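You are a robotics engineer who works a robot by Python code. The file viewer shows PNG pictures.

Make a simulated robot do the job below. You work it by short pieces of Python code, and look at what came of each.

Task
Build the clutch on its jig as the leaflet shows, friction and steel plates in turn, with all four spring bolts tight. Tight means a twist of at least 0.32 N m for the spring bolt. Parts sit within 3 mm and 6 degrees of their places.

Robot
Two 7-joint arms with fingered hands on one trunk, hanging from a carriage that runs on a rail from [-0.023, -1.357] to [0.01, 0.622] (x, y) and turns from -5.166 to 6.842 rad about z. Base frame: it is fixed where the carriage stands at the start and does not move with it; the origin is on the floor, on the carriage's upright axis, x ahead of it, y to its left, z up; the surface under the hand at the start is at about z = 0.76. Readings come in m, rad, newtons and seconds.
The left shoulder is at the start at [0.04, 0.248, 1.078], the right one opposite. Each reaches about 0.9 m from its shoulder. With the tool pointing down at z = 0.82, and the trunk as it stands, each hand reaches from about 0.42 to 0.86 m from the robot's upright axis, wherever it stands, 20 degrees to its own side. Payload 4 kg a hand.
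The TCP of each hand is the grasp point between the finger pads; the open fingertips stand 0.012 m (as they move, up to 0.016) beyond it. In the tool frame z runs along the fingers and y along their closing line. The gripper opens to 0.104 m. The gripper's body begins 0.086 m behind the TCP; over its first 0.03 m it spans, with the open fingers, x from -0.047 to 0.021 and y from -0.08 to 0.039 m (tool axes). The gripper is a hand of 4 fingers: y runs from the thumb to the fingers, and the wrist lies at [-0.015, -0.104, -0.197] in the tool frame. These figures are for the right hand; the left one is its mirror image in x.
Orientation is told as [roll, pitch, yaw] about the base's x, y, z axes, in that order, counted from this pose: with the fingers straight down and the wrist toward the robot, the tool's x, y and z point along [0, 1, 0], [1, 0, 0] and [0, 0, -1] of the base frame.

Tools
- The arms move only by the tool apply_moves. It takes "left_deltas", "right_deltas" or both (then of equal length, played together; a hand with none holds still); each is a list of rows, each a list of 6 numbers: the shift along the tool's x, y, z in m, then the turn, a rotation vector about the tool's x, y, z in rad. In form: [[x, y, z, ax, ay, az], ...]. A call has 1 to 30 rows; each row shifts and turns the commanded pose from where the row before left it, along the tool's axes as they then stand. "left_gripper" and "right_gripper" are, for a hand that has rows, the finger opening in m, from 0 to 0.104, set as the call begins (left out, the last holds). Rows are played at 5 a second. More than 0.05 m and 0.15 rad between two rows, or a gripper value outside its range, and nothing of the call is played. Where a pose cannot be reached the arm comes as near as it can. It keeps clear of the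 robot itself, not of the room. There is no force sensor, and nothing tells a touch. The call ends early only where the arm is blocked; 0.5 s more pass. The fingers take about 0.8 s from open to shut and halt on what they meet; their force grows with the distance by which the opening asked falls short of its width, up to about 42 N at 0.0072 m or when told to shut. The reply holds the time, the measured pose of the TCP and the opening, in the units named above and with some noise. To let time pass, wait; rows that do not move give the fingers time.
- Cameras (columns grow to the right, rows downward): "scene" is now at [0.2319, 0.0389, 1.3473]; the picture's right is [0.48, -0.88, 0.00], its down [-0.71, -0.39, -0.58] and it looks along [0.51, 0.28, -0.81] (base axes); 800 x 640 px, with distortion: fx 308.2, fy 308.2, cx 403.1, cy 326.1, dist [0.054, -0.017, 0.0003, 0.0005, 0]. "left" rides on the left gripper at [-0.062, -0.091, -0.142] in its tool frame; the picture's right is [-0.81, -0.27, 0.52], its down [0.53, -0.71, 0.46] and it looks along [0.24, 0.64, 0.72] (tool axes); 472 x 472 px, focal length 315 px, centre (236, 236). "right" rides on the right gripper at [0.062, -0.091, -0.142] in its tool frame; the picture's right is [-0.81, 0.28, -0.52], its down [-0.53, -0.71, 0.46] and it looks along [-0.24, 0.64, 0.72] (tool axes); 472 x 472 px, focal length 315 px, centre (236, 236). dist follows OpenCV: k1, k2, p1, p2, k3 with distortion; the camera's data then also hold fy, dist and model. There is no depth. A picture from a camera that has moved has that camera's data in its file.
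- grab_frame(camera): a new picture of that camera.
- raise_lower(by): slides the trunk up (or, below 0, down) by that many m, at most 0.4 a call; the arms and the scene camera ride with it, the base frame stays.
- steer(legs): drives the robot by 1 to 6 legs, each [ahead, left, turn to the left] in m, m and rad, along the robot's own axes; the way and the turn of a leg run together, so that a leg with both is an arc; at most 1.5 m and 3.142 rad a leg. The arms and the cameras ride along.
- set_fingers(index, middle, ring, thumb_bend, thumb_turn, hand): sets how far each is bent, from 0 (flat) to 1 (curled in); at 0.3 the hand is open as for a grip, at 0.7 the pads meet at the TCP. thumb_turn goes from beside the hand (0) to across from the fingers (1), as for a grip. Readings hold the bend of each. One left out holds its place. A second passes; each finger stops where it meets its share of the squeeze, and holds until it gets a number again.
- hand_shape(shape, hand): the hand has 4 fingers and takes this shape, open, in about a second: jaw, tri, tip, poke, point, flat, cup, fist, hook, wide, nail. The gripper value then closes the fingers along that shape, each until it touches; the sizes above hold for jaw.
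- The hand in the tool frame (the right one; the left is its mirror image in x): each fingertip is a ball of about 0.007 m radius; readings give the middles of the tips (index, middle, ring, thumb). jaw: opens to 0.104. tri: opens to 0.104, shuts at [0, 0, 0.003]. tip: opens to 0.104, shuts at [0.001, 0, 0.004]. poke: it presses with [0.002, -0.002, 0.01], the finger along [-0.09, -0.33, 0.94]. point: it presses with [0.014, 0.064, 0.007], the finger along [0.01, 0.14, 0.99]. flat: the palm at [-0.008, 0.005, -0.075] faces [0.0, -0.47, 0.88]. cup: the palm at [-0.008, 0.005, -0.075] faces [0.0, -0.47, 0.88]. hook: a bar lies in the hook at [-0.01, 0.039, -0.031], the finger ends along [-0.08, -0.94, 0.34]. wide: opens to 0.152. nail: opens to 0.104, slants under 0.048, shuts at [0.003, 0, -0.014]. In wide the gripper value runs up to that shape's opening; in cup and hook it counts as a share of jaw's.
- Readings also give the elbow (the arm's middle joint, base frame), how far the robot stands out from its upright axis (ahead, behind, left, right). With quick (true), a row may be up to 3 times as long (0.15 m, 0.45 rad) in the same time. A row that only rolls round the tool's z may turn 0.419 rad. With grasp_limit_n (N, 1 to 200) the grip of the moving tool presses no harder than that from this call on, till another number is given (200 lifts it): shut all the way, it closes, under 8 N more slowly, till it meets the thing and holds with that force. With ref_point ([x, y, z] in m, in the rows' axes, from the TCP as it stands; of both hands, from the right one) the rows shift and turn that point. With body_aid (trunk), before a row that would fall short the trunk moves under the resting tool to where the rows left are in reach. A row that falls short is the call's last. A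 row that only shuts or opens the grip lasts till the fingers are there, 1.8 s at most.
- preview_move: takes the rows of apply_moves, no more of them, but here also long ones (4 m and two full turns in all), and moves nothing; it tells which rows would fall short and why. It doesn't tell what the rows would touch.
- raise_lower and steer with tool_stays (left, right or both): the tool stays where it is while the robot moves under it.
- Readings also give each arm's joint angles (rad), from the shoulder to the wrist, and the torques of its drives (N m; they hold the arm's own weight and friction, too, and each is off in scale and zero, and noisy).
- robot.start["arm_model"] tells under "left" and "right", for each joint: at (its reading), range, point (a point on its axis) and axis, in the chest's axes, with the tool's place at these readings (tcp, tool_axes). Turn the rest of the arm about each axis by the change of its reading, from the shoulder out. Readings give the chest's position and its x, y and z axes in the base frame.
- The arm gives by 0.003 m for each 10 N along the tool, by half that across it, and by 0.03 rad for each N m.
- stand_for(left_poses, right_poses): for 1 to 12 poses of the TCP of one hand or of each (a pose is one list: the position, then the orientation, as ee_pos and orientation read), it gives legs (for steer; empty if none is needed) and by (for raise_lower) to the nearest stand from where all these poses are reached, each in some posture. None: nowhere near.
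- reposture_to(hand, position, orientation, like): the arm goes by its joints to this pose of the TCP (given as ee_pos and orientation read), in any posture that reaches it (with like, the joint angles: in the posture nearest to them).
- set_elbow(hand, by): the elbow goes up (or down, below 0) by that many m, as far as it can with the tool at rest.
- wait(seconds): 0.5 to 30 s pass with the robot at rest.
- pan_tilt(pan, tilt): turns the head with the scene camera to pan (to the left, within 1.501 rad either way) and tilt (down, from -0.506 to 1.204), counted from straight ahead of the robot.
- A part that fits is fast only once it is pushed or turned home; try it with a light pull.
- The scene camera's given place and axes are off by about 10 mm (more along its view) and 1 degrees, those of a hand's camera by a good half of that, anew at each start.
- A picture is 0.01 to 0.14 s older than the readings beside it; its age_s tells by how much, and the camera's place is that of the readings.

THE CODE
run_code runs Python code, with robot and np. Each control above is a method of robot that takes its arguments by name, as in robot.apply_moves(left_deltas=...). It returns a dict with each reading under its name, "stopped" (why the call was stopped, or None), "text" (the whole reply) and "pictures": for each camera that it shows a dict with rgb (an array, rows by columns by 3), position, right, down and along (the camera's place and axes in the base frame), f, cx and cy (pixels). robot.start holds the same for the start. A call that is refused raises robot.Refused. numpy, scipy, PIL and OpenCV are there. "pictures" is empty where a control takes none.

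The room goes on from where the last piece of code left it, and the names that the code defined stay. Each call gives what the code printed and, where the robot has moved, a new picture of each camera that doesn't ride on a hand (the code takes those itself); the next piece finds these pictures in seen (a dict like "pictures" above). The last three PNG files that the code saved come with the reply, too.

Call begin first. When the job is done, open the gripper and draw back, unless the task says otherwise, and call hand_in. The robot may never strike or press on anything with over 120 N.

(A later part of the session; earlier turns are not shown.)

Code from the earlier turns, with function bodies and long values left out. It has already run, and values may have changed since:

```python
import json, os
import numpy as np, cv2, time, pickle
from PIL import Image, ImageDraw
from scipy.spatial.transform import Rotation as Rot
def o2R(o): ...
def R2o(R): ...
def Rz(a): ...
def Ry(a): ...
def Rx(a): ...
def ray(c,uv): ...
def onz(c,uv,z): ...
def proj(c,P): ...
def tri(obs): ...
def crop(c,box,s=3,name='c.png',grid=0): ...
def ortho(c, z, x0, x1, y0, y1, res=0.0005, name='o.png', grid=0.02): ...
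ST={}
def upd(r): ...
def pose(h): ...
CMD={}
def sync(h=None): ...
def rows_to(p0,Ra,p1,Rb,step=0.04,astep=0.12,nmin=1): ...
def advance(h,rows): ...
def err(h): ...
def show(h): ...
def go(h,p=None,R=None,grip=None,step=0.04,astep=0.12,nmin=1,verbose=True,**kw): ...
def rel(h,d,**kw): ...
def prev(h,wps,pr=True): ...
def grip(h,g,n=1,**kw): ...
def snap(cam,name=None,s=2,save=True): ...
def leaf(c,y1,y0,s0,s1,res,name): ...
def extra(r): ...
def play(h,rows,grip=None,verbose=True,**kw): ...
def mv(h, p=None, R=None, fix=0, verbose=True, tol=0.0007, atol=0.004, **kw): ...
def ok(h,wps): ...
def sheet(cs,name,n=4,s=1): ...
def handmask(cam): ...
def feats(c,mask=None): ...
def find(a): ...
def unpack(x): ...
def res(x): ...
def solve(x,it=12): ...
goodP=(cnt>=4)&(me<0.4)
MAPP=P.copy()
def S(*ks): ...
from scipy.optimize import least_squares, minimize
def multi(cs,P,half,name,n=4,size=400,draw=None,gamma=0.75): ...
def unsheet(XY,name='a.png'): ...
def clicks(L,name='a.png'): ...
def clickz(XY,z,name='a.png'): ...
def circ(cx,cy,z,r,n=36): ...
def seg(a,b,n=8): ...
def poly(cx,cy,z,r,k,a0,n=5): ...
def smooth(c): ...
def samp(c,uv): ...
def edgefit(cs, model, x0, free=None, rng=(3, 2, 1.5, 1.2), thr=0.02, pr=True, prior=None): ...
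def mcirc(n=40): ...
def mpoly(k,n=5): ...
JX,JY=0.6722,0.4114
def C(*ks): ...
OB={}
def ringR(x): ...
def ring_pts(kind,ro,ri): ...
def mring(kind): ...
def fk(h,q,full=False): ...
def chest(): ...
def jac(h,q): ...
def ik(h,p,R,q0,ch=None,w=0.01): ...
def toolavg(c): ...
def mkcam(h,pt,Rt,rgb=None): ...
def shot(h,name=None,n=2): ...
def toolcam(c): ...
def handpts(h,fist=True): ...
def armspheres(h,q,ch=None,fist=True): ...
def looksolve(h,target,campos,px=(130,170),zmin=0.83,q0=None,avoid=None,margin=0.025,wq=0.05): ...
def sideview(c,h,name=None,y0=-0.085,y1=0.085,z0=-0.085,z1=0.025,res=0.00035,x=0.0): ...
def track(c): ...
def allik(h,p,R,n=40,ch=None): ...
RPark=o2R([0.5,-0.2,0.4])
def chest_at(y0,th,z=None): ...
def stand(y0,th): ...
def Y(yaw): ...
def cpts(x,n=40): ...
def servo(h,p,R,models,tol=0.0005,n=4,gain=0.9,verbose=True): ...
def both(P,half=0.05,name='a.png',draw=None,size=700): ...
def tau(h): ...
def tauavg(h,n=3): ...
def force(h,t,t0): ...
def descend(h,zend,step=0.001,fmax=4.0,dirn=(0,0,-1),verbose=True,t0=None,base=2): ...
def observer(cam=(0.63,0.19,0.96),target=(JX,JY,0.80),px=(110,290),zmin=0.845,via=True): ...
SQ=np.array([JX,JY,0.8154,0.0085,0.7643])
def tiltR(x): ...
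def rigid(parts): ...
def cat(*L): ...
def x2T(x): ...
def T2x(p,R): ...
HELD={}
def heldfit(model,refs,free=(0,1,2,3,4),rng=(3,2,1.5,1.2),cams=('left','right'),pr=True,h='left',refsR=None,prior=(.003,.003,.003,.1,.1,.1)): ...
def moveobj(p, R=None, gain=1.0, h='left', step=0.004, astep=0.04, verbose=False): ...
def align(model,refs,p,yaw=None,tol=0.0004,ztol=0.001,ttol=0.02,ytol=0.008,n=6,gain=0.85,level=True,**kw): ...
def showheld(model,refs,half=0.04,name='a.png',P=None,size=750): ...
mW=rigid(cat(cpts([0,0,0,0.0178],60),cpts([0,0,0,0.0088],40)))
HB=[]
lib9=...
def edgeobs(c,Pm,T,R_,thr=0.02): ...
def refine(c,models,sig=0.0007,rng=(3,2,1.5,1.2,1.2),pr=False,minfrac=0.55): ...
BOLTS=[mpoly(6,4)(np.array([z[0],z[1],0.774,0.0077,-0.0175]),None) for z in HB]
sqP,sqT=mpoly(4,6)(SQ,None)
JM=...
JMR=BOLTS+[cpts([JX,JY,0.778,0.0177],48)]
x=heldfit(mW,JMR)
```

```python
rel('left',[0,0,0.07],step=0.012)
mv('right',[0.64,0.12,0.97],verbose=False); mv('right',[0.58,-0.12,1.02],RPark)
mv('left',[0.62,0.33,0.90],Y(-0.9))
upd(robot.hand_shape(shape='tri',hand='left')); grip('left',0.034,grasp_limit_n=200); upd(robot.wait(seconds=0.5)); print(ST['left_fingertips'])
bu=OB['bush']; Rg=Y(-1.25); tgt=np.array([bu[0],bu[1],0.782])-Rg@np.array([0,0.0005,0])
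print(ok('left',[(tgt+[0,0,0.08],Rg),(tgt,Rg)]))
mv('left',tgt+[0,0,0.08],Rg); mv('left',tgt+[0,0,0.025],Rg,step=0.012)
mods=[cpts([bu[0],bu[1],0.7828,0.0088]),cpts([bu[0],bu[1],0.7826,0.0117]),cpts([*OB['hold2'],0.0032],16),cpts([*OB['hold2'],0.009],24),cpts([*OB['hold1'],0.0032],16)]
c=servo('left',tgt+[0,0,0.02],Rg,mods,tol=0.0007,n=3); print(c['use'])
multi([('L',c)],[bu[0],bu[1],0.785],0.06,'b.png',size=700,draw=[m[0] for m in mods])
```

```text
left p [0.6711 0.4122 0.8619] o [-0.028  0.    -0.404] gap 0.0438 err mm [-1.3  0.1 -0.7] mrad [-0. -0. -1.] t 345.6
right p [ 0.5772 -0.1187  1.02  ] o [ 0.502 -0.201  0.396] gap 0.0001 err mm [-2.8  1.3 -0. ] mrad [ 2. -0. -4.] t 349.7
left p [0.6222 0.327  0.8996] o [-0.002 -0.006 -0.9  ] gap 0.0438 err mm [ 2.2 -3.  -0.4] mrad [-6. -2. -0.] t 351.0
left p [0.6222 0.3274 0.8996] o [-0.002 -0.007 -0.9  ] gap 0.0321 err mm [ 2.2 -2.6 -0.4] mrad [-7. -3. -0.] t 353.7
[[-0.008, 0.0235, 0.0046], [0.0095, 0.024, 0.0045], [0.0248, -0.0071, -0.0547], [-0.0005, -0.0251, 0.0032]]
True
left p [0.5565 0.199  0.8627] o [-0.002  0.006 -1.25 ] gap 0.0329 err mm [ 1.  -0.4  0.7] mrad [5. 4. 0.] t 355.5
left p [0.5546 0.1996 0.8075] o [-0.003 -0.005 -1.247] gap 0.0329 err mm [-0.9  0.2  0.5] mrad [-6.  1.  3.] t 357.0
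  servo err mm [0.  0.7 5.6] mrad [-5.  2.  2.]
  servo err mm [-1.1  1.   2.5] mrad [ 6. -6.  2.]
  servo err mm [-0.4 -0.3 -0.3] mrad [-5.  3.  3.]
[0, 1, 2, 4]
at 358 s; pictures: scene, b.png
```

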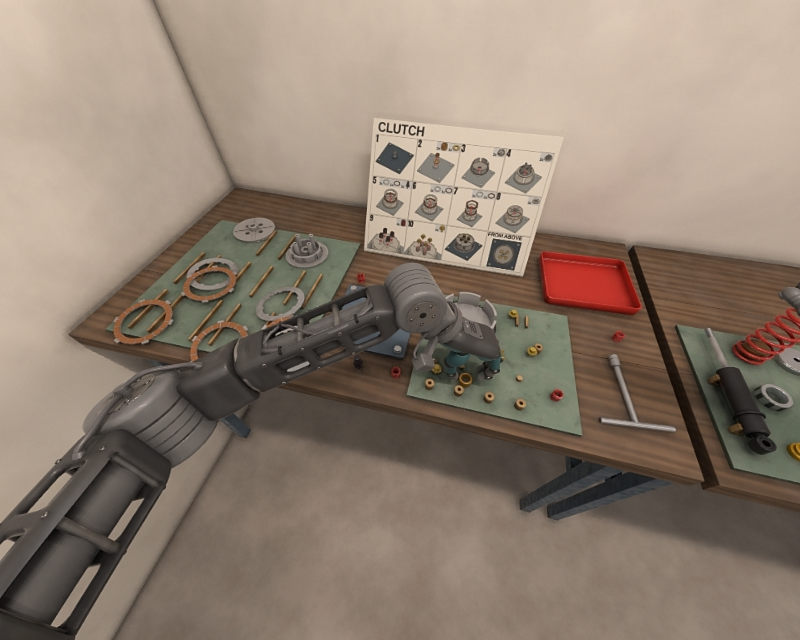

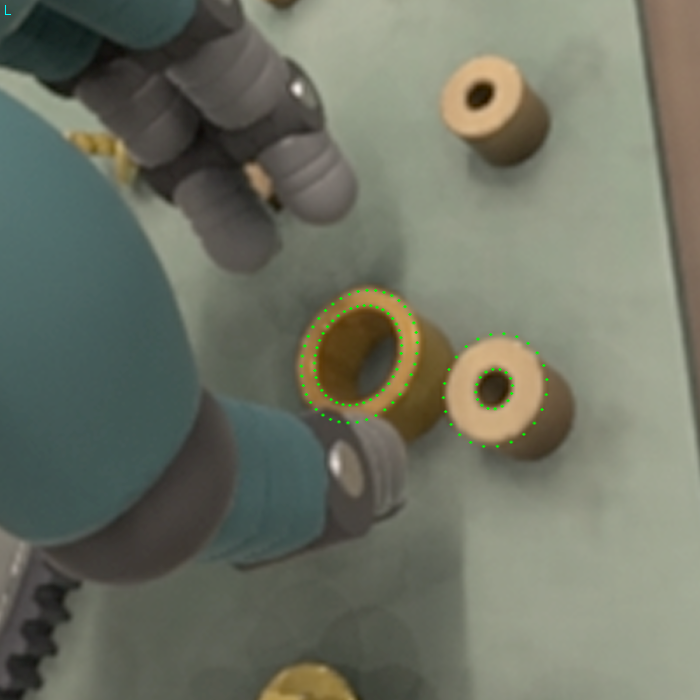

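```python
go('left',tgt,step=0.005); a0=servo('left',tgt,Rg,mods,tol=0.0007,n=2)
grip('left',0.0,grasp_limit_n=7); upd(robot.wait(seconds=0.5)); print(ST['left_fingertips']); a1=shot('left')
rel('left',[0,0,0.05],step=0.008); a2=shot('left'); print(ST['left_fingertips'])
multi([('0',toolcam(a0)),('1',toolcam(a1)),('2',toolcam(a2))],[0,0,0.004],0.03,'a.png',size=520)
```

```text
left p [0.5549 0.1992 0.7829] o [-0.005 -0.005 -1.248] gap 0.0329 err mm [-0.6 -0.2  0.9] mrad [-1.  0. -1.] t 359.4
  servo err mm [-0.4 -0.7 -0.2] mrad [-6.  2.  1.]
  servo err mm [ 0.3  0.6 -0.2] mrad [ 1.  2. -6.]
left p [0.5549 0.1998 0.7824] o [-0.002  0.001 -1.253] gap 0.0183 err mm [-0.8 -0.2  0.6] mrad [-1. -0.  3.] t 361.6
[[-0.0087, 0.0163, 0.0046], [0.0093, 0.0149, 0.0041], [0.0253, -0.0059, -0.0622], [-0.0003, -0.0161, 0.0038]]
left p [0.5556 0.1977 0.8306] o [-0.001  0.    -1.254] gap 0.0176 err mm [-0.1 -2.3 -1.2] mrad [-2. -1.  2.] t 364.0
[[-0.0088, 0.0159, 0.0043], [0.0085, 0.015, 0.0028], [0.0257, -0.0043, -0.0656], [-0.0003, -0.0161, 0.0038]]
at 364 s; pictures: scene, a.png
```

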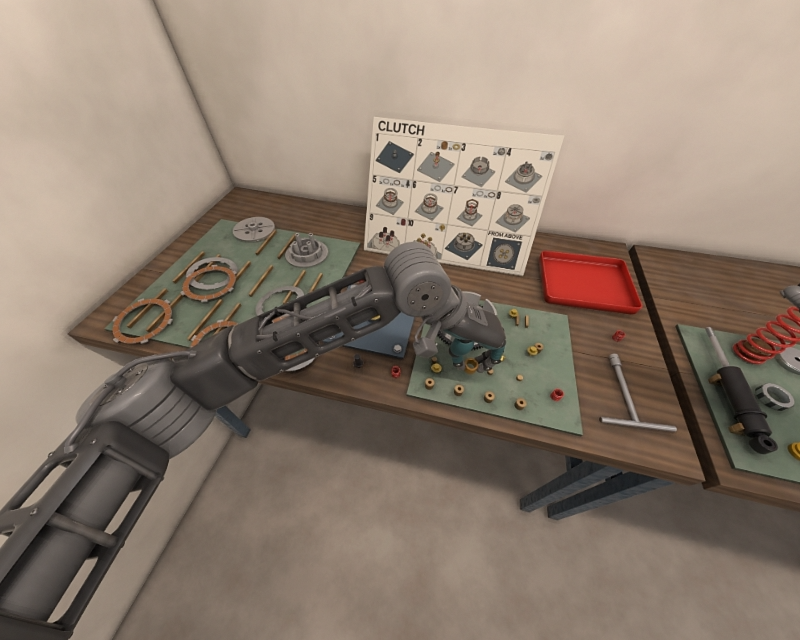

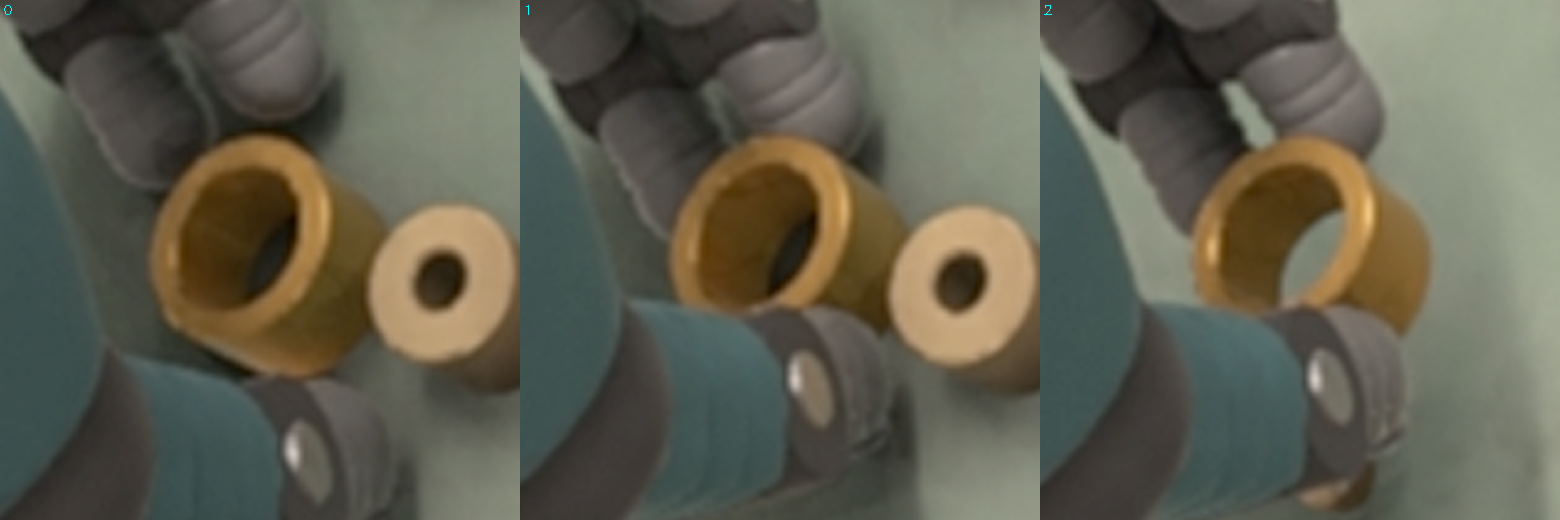

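```python
lib10=r'''
def fingerballs(h='left'):
    tp=np.array(ST[h+'_fingertips']); sh=ST[h+'_shape']; out=[]
    for i in ([0,3] if sh in('tip','nail') else [0,1,3] if sh=='tri' else [0,1,2,3]):
        t=tp[i]; s=1 if i<3 else -1; y=abs(t[1])
        a=np.interp(y,[0.007,0.025,0.042,0.06],[0.65,0.4,0.1,-0.2]) if i<3 else np.interp(y,[0.007,0.025,0.042,0.06],[0.7,0.5,0.3,0.0])
        for L in (0,0.006,0.012,0.018,0.025,0.032,0.04):
            aa=a if L<0.02 else a*0.8
            out.append([*(t+L*np.array([0,s*np.sin(aa),-np.cos(aa)])),0.0082 if L<0.01 else 0.0098])
    out=np.array(out); p,R=pose(h); return p+out[:,:3]@R.T,out[:,3]
def hidden(c,P,balls):
    X,r=balls; o=c['position']; d=P-o; L=np.linalg.norm(d,axis=1); d=d/L[:,None]
    t=(X-o)@d.T; dist=np.sqrt(np.maximum(((X-o)**2).sum(1)[:,None]-t**2,0))
    return ((dist<r[:,None])&(t<L[None]+0.002)).any(0)
def cylparts(cd,r,z0,z1,top=True,bottom=True,n=24,sil=6):
    # cd: direction to the camera in the object frame
    a=np.arctan2(cd[1],cd[0]);L=[]
    if top: L.append(cpts([0,0,z1,r],2*n))
    if bottom:
        t=a+np.linspace(-1.35,1.35,n); L.append((np.stack([r*np.cos(t),r*np.sin(t),0*t+z0],1),np.stack([-np.sin(t),np.cos(t),0*t],1)))
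    if sil:
        for s in(-1,1):
            t=a+s*np.arccos(min(0.9,r/np.hypot(cd[0],cd[1]))); z=np.linspace(z0,z1,sil+2)[1:-1]
            L.append((np.stack([0*z+r*np.cos(t),0*z+r*np.sin(t),z],1),np.tile([0,0,1.],(sil,1))))
    return cat(*L)
def heldfit(parts,refs,free=(0,1,2,3,4),rng=(3,2,1.5,1.2,1.2),cams=('left','right'),pr=True,h='left',refsR=None,prior=(.003,.003,.003,.1,.1,.1),occl=True):
    cs=[refine(shot(k),refs if (k==h or refsR is None) else refsR) if refs else shot(k) for k in cams]
    pt,Rt=cs[0]['tool']; ph,Rh=HELD['T']; p,R=pt+Rt@ph,Rt@Rh; fb=fingerballs(h)
    for c in cs:
        Pm,T=parts(R.T@(c['position']-p)); v=~hidden(c,p+Pm@R.T,fb) if occl else np.ones(len(Pm),bool); c['pts']=(Pm[v],T[v])
    model=rigid(lambda c,x:c['pts'])
    x=edgefit(cs,model,T2x(p,R),free=list(free),rng=rng,pr=False,prior=prior)
    p,R=x2T(x); HELD['T']=(Rt.T@(p-pt),Rt.T@R); HELD['cs']=cs; HELD['x']=x
    if pr: print('  obj',np.round(x,4),'in hand',np.round(HELD['T'][0]*1000,1),[c.get('use') for c in cs])
    return x
def showheld(refs=(),half=0.04,name='a.png',P=None,size=750):
    cs=HELD['cs'];x=HELD['x'];p,R=x2T(x);ims=[]
    for c in cs:
        multi([(c['cam'],c)],x[:3] if P is None else P,half,'_t.png',n=1,size=size,draw=[p+c['pts'][0]@R.T]+[m[0] for m in refs]); ims.append(np.array(Image.open('_t.png')))
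    os.remove('_t.png'); Image.fromarray(np.hstack(ims)).save(name)
'''
open('lib10.py','w').write(lib10); exec(lib10)
Rg=Y(-0.4)
mv('left',[0.58,0.26,0.88],Y(-0.9)); mv('left',[JX,JY,0.88],Rg); mv('left',[JX,JY,0.845],Rg,step=0.012)
observer(cam=(0.63,0.20,0.93),target=(JX,JY,0.81),px=(120,300),zmin=0.835)
JM=BOLTS+[cpts([JX,JY,0.8155,0.0028],16)]+[(sqP[i*6:i*6+6],sqT[i*6:i*6+6]) for i in range(4)]
pBush=lambda cd: cat(cylparts(cd,0.0118,0,0.0148),cpts([0,0,0.0148,0.0088],36))
HELD['T']=(np.array([0,0.0005,0.014]),Y(0).T)
x=heldfit(pBush,JM,rng=(4,3,2,1.5,1.2),refsR=BOLTS); x=heldfit(pBush,JM,refsR=BOLTS); showheld(JM,0.035,P=[JX,JY,0.83])
```

```text
left p [0.5798 0.2591 0.8813] o [-0.004  0.002 -0.899] gap 0.0175 err mm [-0.2 -0.9  1.3] mrad [-1.  4.  1.] t 365.1
left p [0.672  0.4121 0.8812] o [ 0.005 -0.002 -0.404] gap 0.0175 err mm [-0.2  0.7  1.2] mrad [ 4. -4. -4.] t 366.6
left p [0.6738 0.411  0.8442] o [ 0.005 -0.002 -0.395] gap 0.0175 err mm [ 1.6 -0.4 -0.8] mrad [ 4. -4.  5.] t 367.8
look p [0.7196 0.33   0.8355] o [ 0.741  -0.4668  0.6368] cam [0.63 0.2  0.93] px [120. 300.] q [ 1.14  0.1  -0.81  0.71  1.92 -0.87 -0.56] cost 0.0
right p [0.7215 0.3288 0.8387] o [ 0.736 -0.469  0.643] gap 0.0001 err mm [ 1.9 -1.2  3.2] mrad [-2. -4.  4.] t 371.8
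  obj [ 0.6738  0.4129  0.8305  0.0068 -0.0019 -0.3962] in hand [-0.2  1.  13.9] [[1, 3, 6], [0, 1, 2]]
  obj [ 0.6737  0.413   0.8305  0.0092  0.0061 -0.3963] in hand [-0.2  0.9 13.9] [[1, 3], [0, 1, 2]]
at 372 s; pictures: scene, a.png
```

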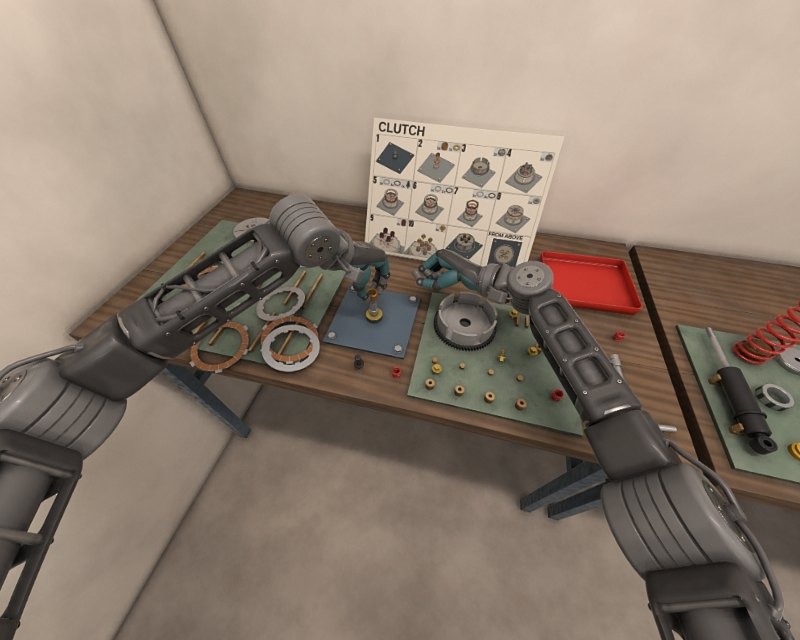

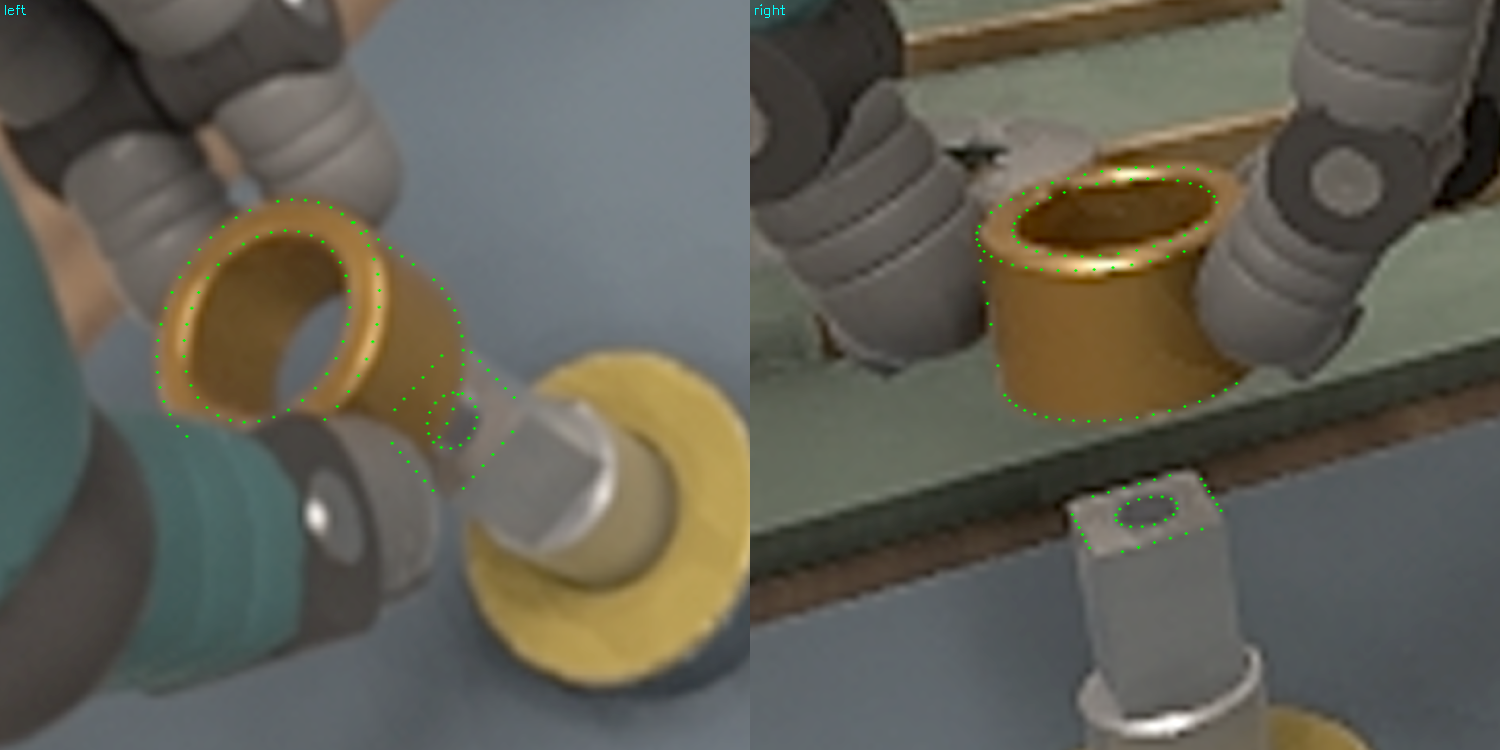

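```python
ws=edgefit(HELD['cs'],mcirc(60),[JX,JY,0.7792,0.0179],free=[0,1,2])
JM=BOLTS+[cpts(ws,48)]
x=align(pBush,JM,[JX,JY,0.8175],tol=0.0004,n=6,ttol=0.025)
hit,t0=descend('left',CMD['left'][0][2]-0.006,step=0.001,fmax=2.5)
x=heldfit(pBush,JM); showheld(JM,0.035,P=[JX,JY,0.815])
```

```text
fit [0.672  0.4112 0.781  0.0179] n 112 med 0.38
  obj [ 0.6736  0.413   0.8306  0.0151  0.0127 -0.3968] in hand [-0.3  0.6 13.7] [[1, 3, 4], [0, 1, 2, 4]]
  obj [ 0.6722  0.4113  0.8181  0.0334  0.0049 -0.3966] in hand [ 0.1  0.8 14.2] [[1, 3, 4], [0, 1, 2, 4]]
  obj [ 0.6717  0.4111  0.8186  0.0081  0.0094 -0.3962] in hand [ 0.   0.6 14. ] [[1, 3, 4], [0, 1, 2, 4]]
  obj [ 0.6715  0.4117  0.8169  0.0043  0.022  -0.3961] in hand [-0.   0.4 14. ] [[1, 3, 4], [0, 1, 2, 4]]
  obj [ 0.6724  0.4117  0.8164  0.0099  0.0261 -0.3966] in hand [ 0.   0.4 14.1] [[1, 3, 4], [0, 1, 2, 4]]
  obj [ 0.6726  0.4113  0.8175 -0.0018 -0.0103 -0.397 ] in hand [ 0.1  0.6 14.2] [[1, 3, 4], [0, 1, 2, 4]]
cmd z 0.8307 p [0.6713 0.4126 0.8317] F [-0. -0. -0.] tipz [0.0038 0.0039 0.0038]
cmd z 0.8297 p [0.6721 0.4128 0.8298] F [-0.8  0.3  0.7] tipz [0.0038 0.0039 0.0038]
cmd z 0.8287 p [0.6711 0.4122 0.8281] F [ 0.3 -0.2 -0.8] tipz [0.0038 0.0039 0.0038]
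cmd z 0.8277 p [0.6712 0.4122 0.8281] F [-0.3 -0.1 -0.1] tipz [0.0038 0.0039 0.0038]
cmd z 0.8267 p [0.6711 0.4121 0.8271] F [-0.2 -0.  -0.6] tipz [0.0038 0.0039 0.0038]
cmd z 0.8257 p [0.6716 0.4124 0.8256] F [-0.8  0.3 -0. ] tipz [0.0038 0.0039 0.0035]
  obj [ 0.6731  0.4118  0.8124 -0.0256 -0.0098 -0.3957] in hand [-0.   0.8 14.4] [[1, 3, 4], [0, 1, 2, 4]]
at 378 s; pictures: scene, a.png
```

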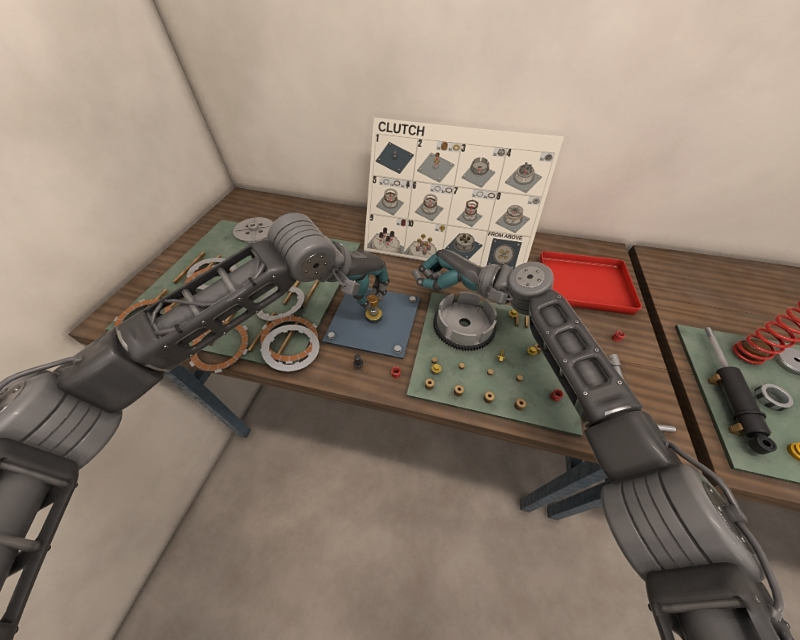

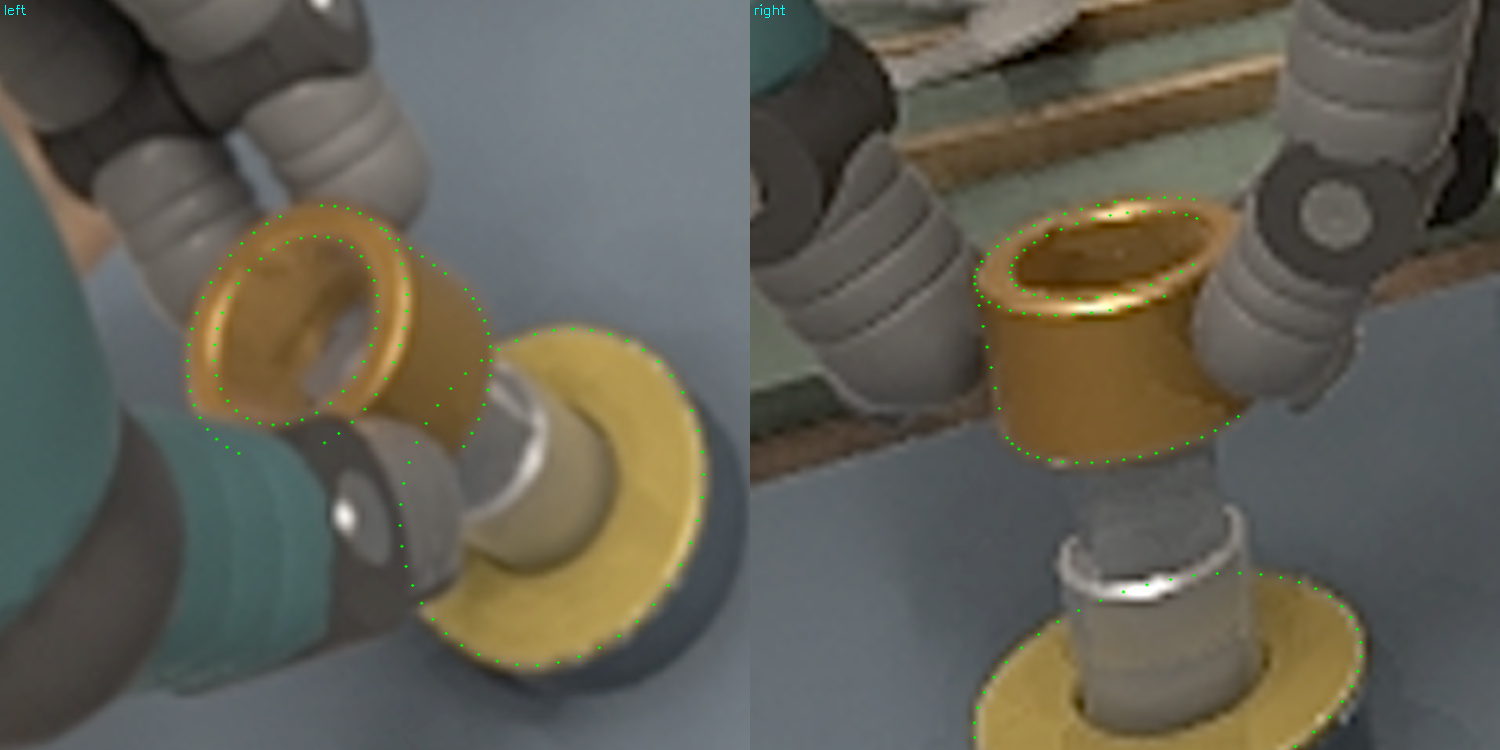

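```python
x=align(pBush,JM,[JX,JY,0.801],tol=0.0005,n=2,ttol=0.05)
hit,t0=descend('left',CMD['left'][0][2]-0.024,step=0.002,fmax=4)
x=heldfit(pBush,JM); showheld(JM,0.035,P=[JX,JY,0.795])
```

```text
obj [ 0.6731  0.4117  0.8124 -0.031  -0.013  -0.3958] in hand [-0.1  0.9 14.4] [[1, 3, 4], [0, 1, 2, 4]]
  obj [ 0.672   0.4113  0.8009  0.0091 -0.0297 -0.3963] in hand [ 0.5  0.7 13.9] [[1, 3], [0, 1, 2, 4]]
cmd z 0.8127 p [0.6708 0.412  0.8109] F [-0. -0. -0.] tipz [0.0038 0.0039 0.0035]
cmd z 0.8107 p [0.6715 0.4115 0.8098] F [ 0.3 -0.1 -0.3] tipz [0.0038 0.0039 0.0035]
cmd z 0.8087 p [0.67   0.4115 0.8081] F [-0.3  0.1 -0.1] tipz [0.0038 0.0039 0.0035]
cmd z 0.8067 p [0.6712 0.4124 0.8056] F [-0.1 -0.2  0.1] tipz [0.0038 0.0039 0.0035]
cmd z 0.8047 p [0.6699 0.4122 0.8035] F [-0.2  0.   0.3] tipz [0.0038 0.0039 0.0035]
cmd z 0.8027 p [0.6704 0.411  0.7998] F [-0.4 -0.1  0.1] tipz [0.0038 0.0039 0.0035]
cmd z 0.8007 p [0.6707 0.4113 0.7981] F [ 0.7 -0.7 -0.7] tipz [0.0038 0.0039 0.0035]
cmd z 0.7987 p [0.6708 0.4137 0.7966] F [-0.3 -0.1  0.3] tipz [0.0038 0.0039 0.0035]
cmd z 0.7967 p [0.6708 0.4115 0.7961] F [-0.2 -0.2 -0.1] tipz [0.0038 0.0039 0.0035]
cmd z 0.7947 p [0.6713 0.4115 0.7954] F [-1.7  0.8  2.8] tipz [0.0038 0.0039 0.0035]
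cmd z 0.7927 p [0.671  0.4118 0.7941] F [-2.2  1.1  5.2] tipz [0.0021 0.0039 0.0028]
  obj [ 0.6725  0.4108  0.782  -0.0099 -0.023  -0.3963] in hand [-0.6  0.6 12.7] [[1, 3], [1, 2, 4]]
at 385 s; pictures: scene, a.png
```

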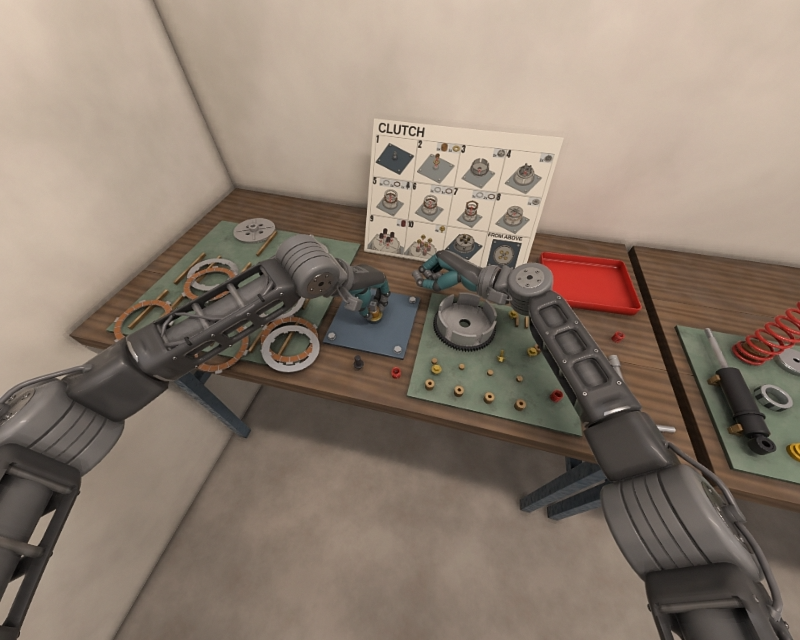

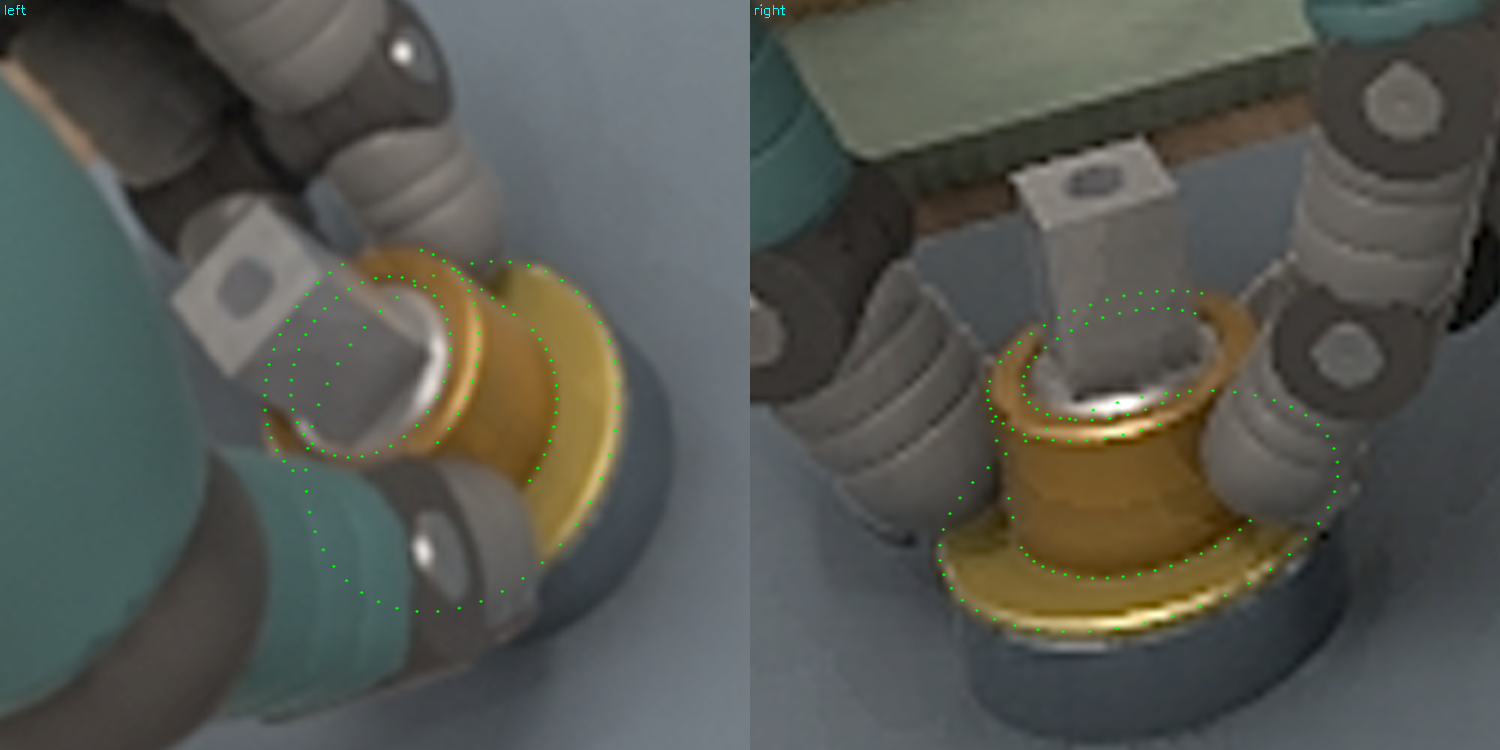

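```python
rel('left',[0,0,0.001]); grip('left',0.036); rel('left',[0,0,0.06],step=0.01)
a,b=both([JX,JY,0.795],0.035,'a.png',size=500)
mv('left',[0.60,0.52,0.95],Y(-0.4))
mv('right',[0.66,0.16,0.97])
LP=MAPP[goodP]; lp=LP[(np.abs((LP[:,0]-0.89)*0.85-(LP[:,2]-0.765)*0.53)<0.02)&(LP[:,2]>0.78)&(LP[:,1]<0.5)&(LP[:,0]>0.89)]
for _ in range(3):
    lc=lp.mean(0); ln=np.linalg.svd(lp-lc)[2][2]; dd=(lp-lc)@ln; lp=lp[np.abs(dd)<2.5*dd.std()]
ln*=-np.sign(ln[0]); print(lc,ln,dd.std(),len(lp))
lu=np.array([0,0,1.])-ln*ln[2]; lu/=np.linalg.norm(lu); lr=np.cross(lu,ln)
def leaf(cs,y,z,half,res,name=None):
    o=lc+lr*((y-lc[1])/lr[1]); o=o+lu*((z-o[2])/lu[2]); g=np.arange(-half,half,res); V,U=np.meshgrid(-g,g,indexing='ij')
    P=o+U.ravel()[:,None]*lr+V.ravel()[:,None]*lu; acc=0
    for c in cs:
        uv=proj(c,P).astype(np.float32); acc=acc+cv2.remap(c['rgb'],uv[:,0].reshape(U.shape),uv[:,1].reshape(U.shape),cv2.INTER_LANCZOS4).astype(float)
    im=np.clip(255*(acc/len(cs)/230)**0.8,0,255).astype(np.uint8)
    if name: Image.fromarray(im).save(name)
    return im
p,R,q=looksolve('right',[0.915,0.16,0.80],[0.775,0.13,0.90],px=(150,150),zmin=0.80,wq=0.02)
leaf(C(2,3,7,11,12),0.145,0.805,0.05,0.00012,'b.png');
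```

```text
left p [0.671  0.4118 0.7939] o [-0.026 -0.048 -0.397] gap 0.0175 err mm [0.2 0.1 0.2] mrad [-1. -2. -1.] t 384.9
left p [0.6715 0.4124 0.7912] o [-0.026 -0.045 -0.398] gap 0.0366 err mm [ 0.7  0.7 -2.5] mrad [ 0.  0. -2.] t 386.2
left p [0.671  0.4116 0.8553] o [-0.028 -0.046 -0.397] gap 0.0361 err mm [ 0.2 -0.1  1.6] mrad [-2.  0. -1.] t 387.8
left p [0.5996 0.5188 0.9472] o [-0.001 -0.004 -0.396] gap 0.036 err mm [-0.4 -1.2 -2.8] mrad [-2. -3.  4.] t 389.3
right p [0.6563 0.1632 0.9682] o [ 0.744 -0.466  0.633] gap 0.0001 err mm [-3.7  3.2 -1.8] mrad [ 2.  2. -2.] t 391.0
[0.9575 0.3176 0.8771] [-0.8657  0.0143  0.5003] 0.0005226219427529414 920
look p [0.8473 0.072  0.7879] o [ 0.0665 -0.1375 -0.1164] cam [0.7438 0.1392 0.9244] px [140. 144.] q [ 1.5   0.16 -1.58  0.45  1.22 -0.77  0.59] cost 0.353
at 391 s; pictures: scene, a.png, b.png
```

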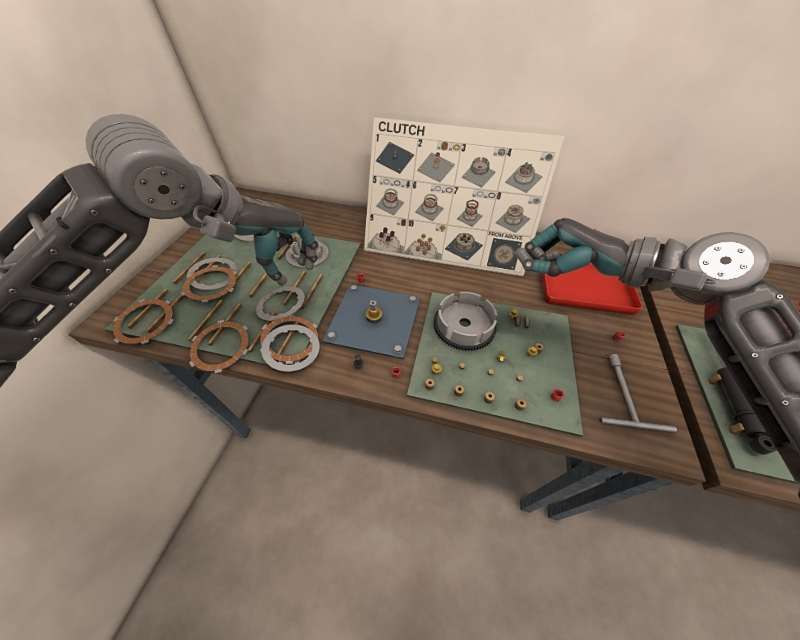

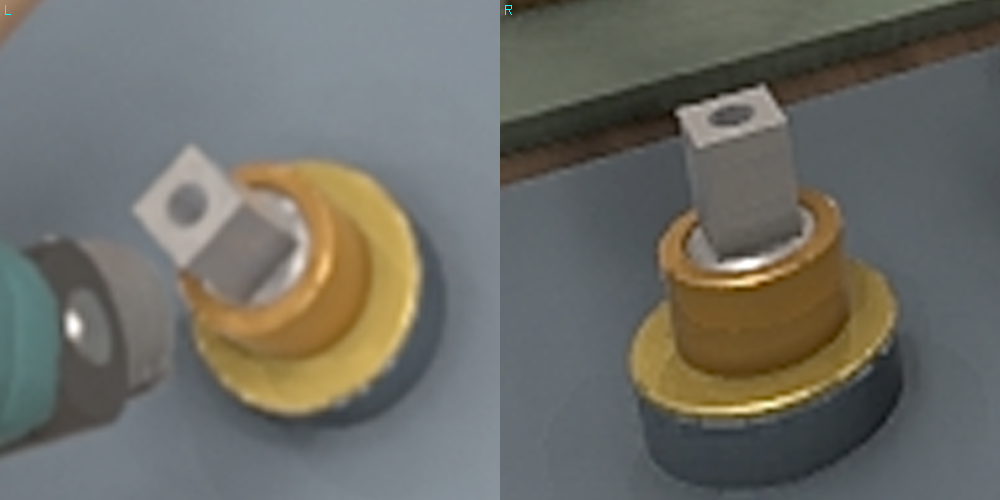

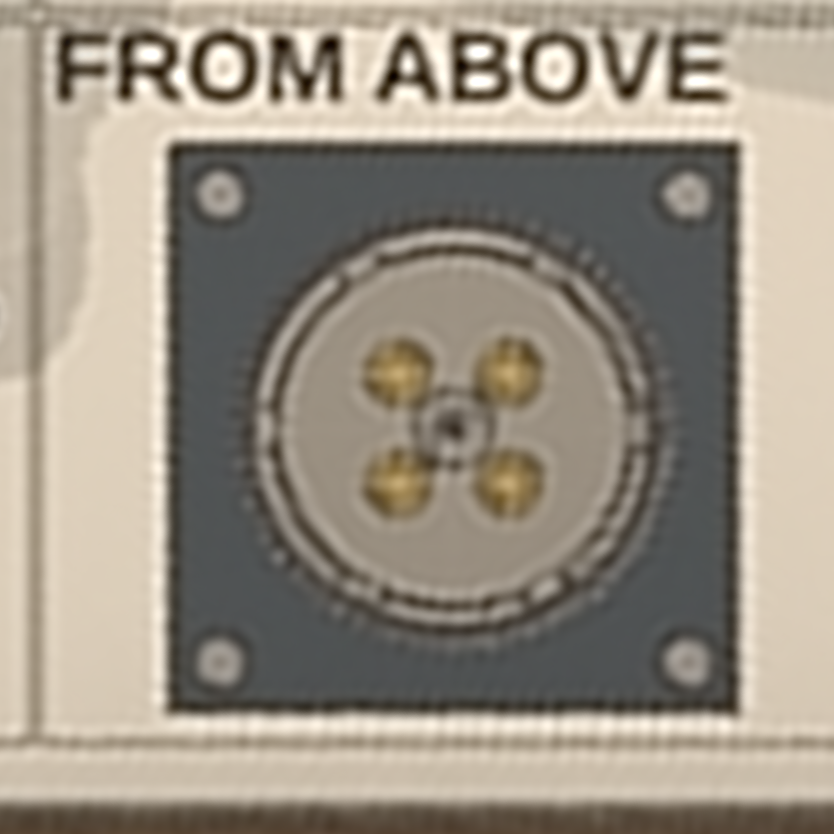

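```python
def basket_pts(ro=0.0602,ri=0.0558,w=0.0068,zt=0.033,rh=0.012,hole=True):
    Pm=[];T=[]
    for k in range(6):
        a0=k*np.pi/3
        for r in (ro,ri):
            for t in a0+np.linspace(0.19,np.pi/3-0.19,8): Pm.append([r*np.cos(t),r*np.sin(t),zt]);T.append([-np.sin(t),np.cos(t),0])
        u=np.array([np.cos(a0),np.sin(a0),0]);v=np.array([-np.sin(a0),np.cos(a0),0])
        for s in(-1,1):
            for r in (0.0566,0.0576,0.0586): Pm.append(u*r+v*s*w+[0,0,zt]);T.append(u)
    o=(np.array(Pm),np.array(T))
    return cat(o,cpts([0,0,0,rh],36)) if hole else o
cs=C(0,1,3,4,6,7,9,11,12,13,14)
xb=edgefit(cs,rigid(lambda c,x:basket_pts(*x[6:10])),[0.6935,0.213,0.7788,0,0,np.pi/2-0.01,0.0602,0.0558,0.0068,0.033],free=[0,1,2,5,6,7,8,9],rng=(2,1.5,1.2,1))
BK=basket_pts(*xb[6:10])
mv('right',[0.58,-0.12,1.02],RPark)
upd(robot.hand_shape(shape='wide',hand='left')); grip('left',0.14,grasp_limit_n=200); upd(robot.wait(seconds=0.5)); print(ST['left_fingertips'])
Rg=Y(xb[5]-np.pi/2); tgt=np.array([xb[0],xb[1]-0.002,0.8035])
print(ok('left',[(tgt+[0,0,0.08],Rg),(tgt,Rg)]))
mv('left',tgt+[0,0,0.09],Rg); mv('left',tgt+[0,0,0.025],Rg,step=0.012)
pw,Rw=x2T(xb); mods=[(pw+BK[0][i:i+22]@Rw.T,BK[1][i:i+22]@Rw.T) for i in range(0,132,22)]+[cpts([*xb[:3],0.012])]
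c=servo('left',tgt+[0,0,0.022],Rg,mods,tol=0.0008,n=2); print(c['use'])
multi([('L',c)],xb[:3]+[0,0,0.03],0.10,'b.png',size=800,draw=[m[0] for m in mods])
```

```text
fit [0.6936 0.213  0.7787 0.     0.     1.5541 0.0605 0.0558 0.0069 0.0329] n 1371 med 0.17
right p [ 0.579  -0.1246  1.0205] o [ 0.497 -0.202  0.403] gap 0.0001 err mm [-1.  -4.6  0.5] mrad [-2. -3.  2.] t 393.2
left p [0.5985 0.5178 0.9463] o [-0.001 -0.002 -0.396] gap 0.1402 err mm [-1.5 -2.2 -3.7] mrad [-2. -1.  4.] t 395.2
[[-0.0063, 0.0771, -0.0086], [0.0109, 0.0764, -0.0073], [0.0281, 0.0787, -0.0128], [-0.0005, -0.0782, -0.0097]]
True
left p [0.691  0.2122 0.8945] o [-0.002  0.004 -0.022] gap 0.1413 err mm [-2.6  1.2  1. ] mrad [-2.  4. -5.] t 398.1
left p [0.6967 0.2117 0.8269] o [ 0.    -0.004 -0.013] gap 0.1413 err mm [ 3.1  0.7 -1.6] mrad [-0. -4.  4.] t 399.8
  servo err mm [2.5 0.9 2.1] mrad [ 1. -4.  4.]
  servo err mm [0.6 0.6 0.8] mrad [ 1. -4.  3.]
  servo err mm [ 0.7  0.8 -0.5] mrad [ 1. -4.  3.]
[2, 3, 4, 6]
at 401 s; pictures: scene, b.png
```

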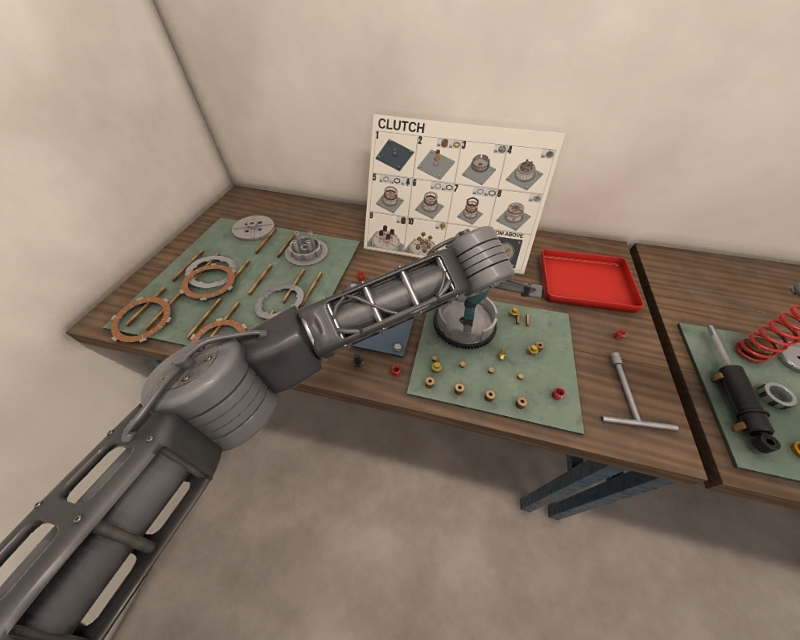

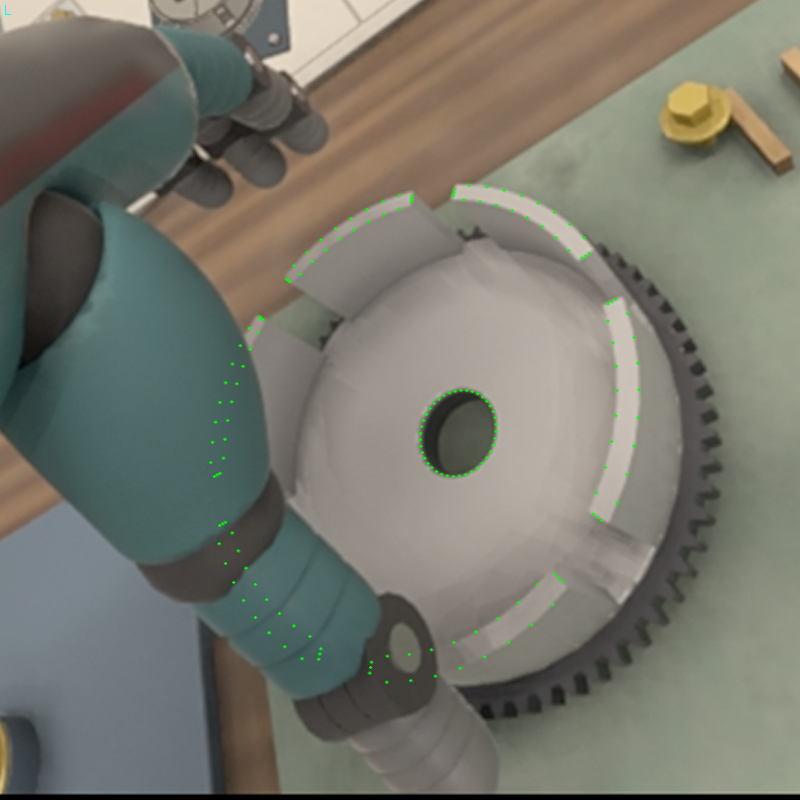

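```python
tgt[2]=0.8005
go('left',tgt,step=0.006); a0=servo('left',tgt,Rg,mods,tol=0.001,n=1)
t0=tauavg('left')
grip('left',0.0,grasp_limit_n=35); upd(robot.wait(seconds=0.5)); print(ST['left_fingertips'],force('left',tau('left'),t0)); a1=shot('left')
rel('left',[0,0,0.012],step=0.004); a2=shot('left'); print(ST['left_fingertips'],force('left',tauavg('left'),t0))
multi([('0',toolcam(a0)),('1',toolcam(a1)),('2',toolcam(a2))],[0,0,0.004],0.095,'a.png',size=600)
```

```text
left p [0.6927 0.2091 0.8012] o [ 0.002 -0.004 -0.015] gap 0.1413 err mm [-0.9 -1.9  0.7] mrad [ 1. -0. -1.] t 402.4
  servo err mm [-1.1 -2.   1. ] mrad [ 2. -4.  2.]
  servo err mm [ 0.1 -0.1  1. ] mrad [ 0. -4.  3.]
left p [0.6914 0.2108 0.8026] o [ 0.    -0.001 -0.02 ] gap 0.1141 err mm [-2.3 -0.1  1.1] mrad [-0.  3. -6.] t 405.4
[[-0.0069, 0.0651, -0.0011], [0.0111, 0.0652, 0.0023], [0.0274, 0.0603, 0.0002], [-0.0011, -0.065, -0.0008]] [-2.9218  0.7288  4.3599]
left p [0.6916 0.2098 0.8099] o [ 0.    -0.003 -0.016] gap 0.1109 err mm [-2.1 -1.1 -3.6] mrad [-0.  1. -2.] t 407.0
[[-0.0066, 0.0664, -0.0009], [0.0112, 0.066, 0.0006], [0.0274, 0.0603, 0.0002], [-0.0026, -0.0635, -0.0002]] [-0.0815 -0.1315 -7.2847]
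at 408 s; pictures: scene, a.png
```

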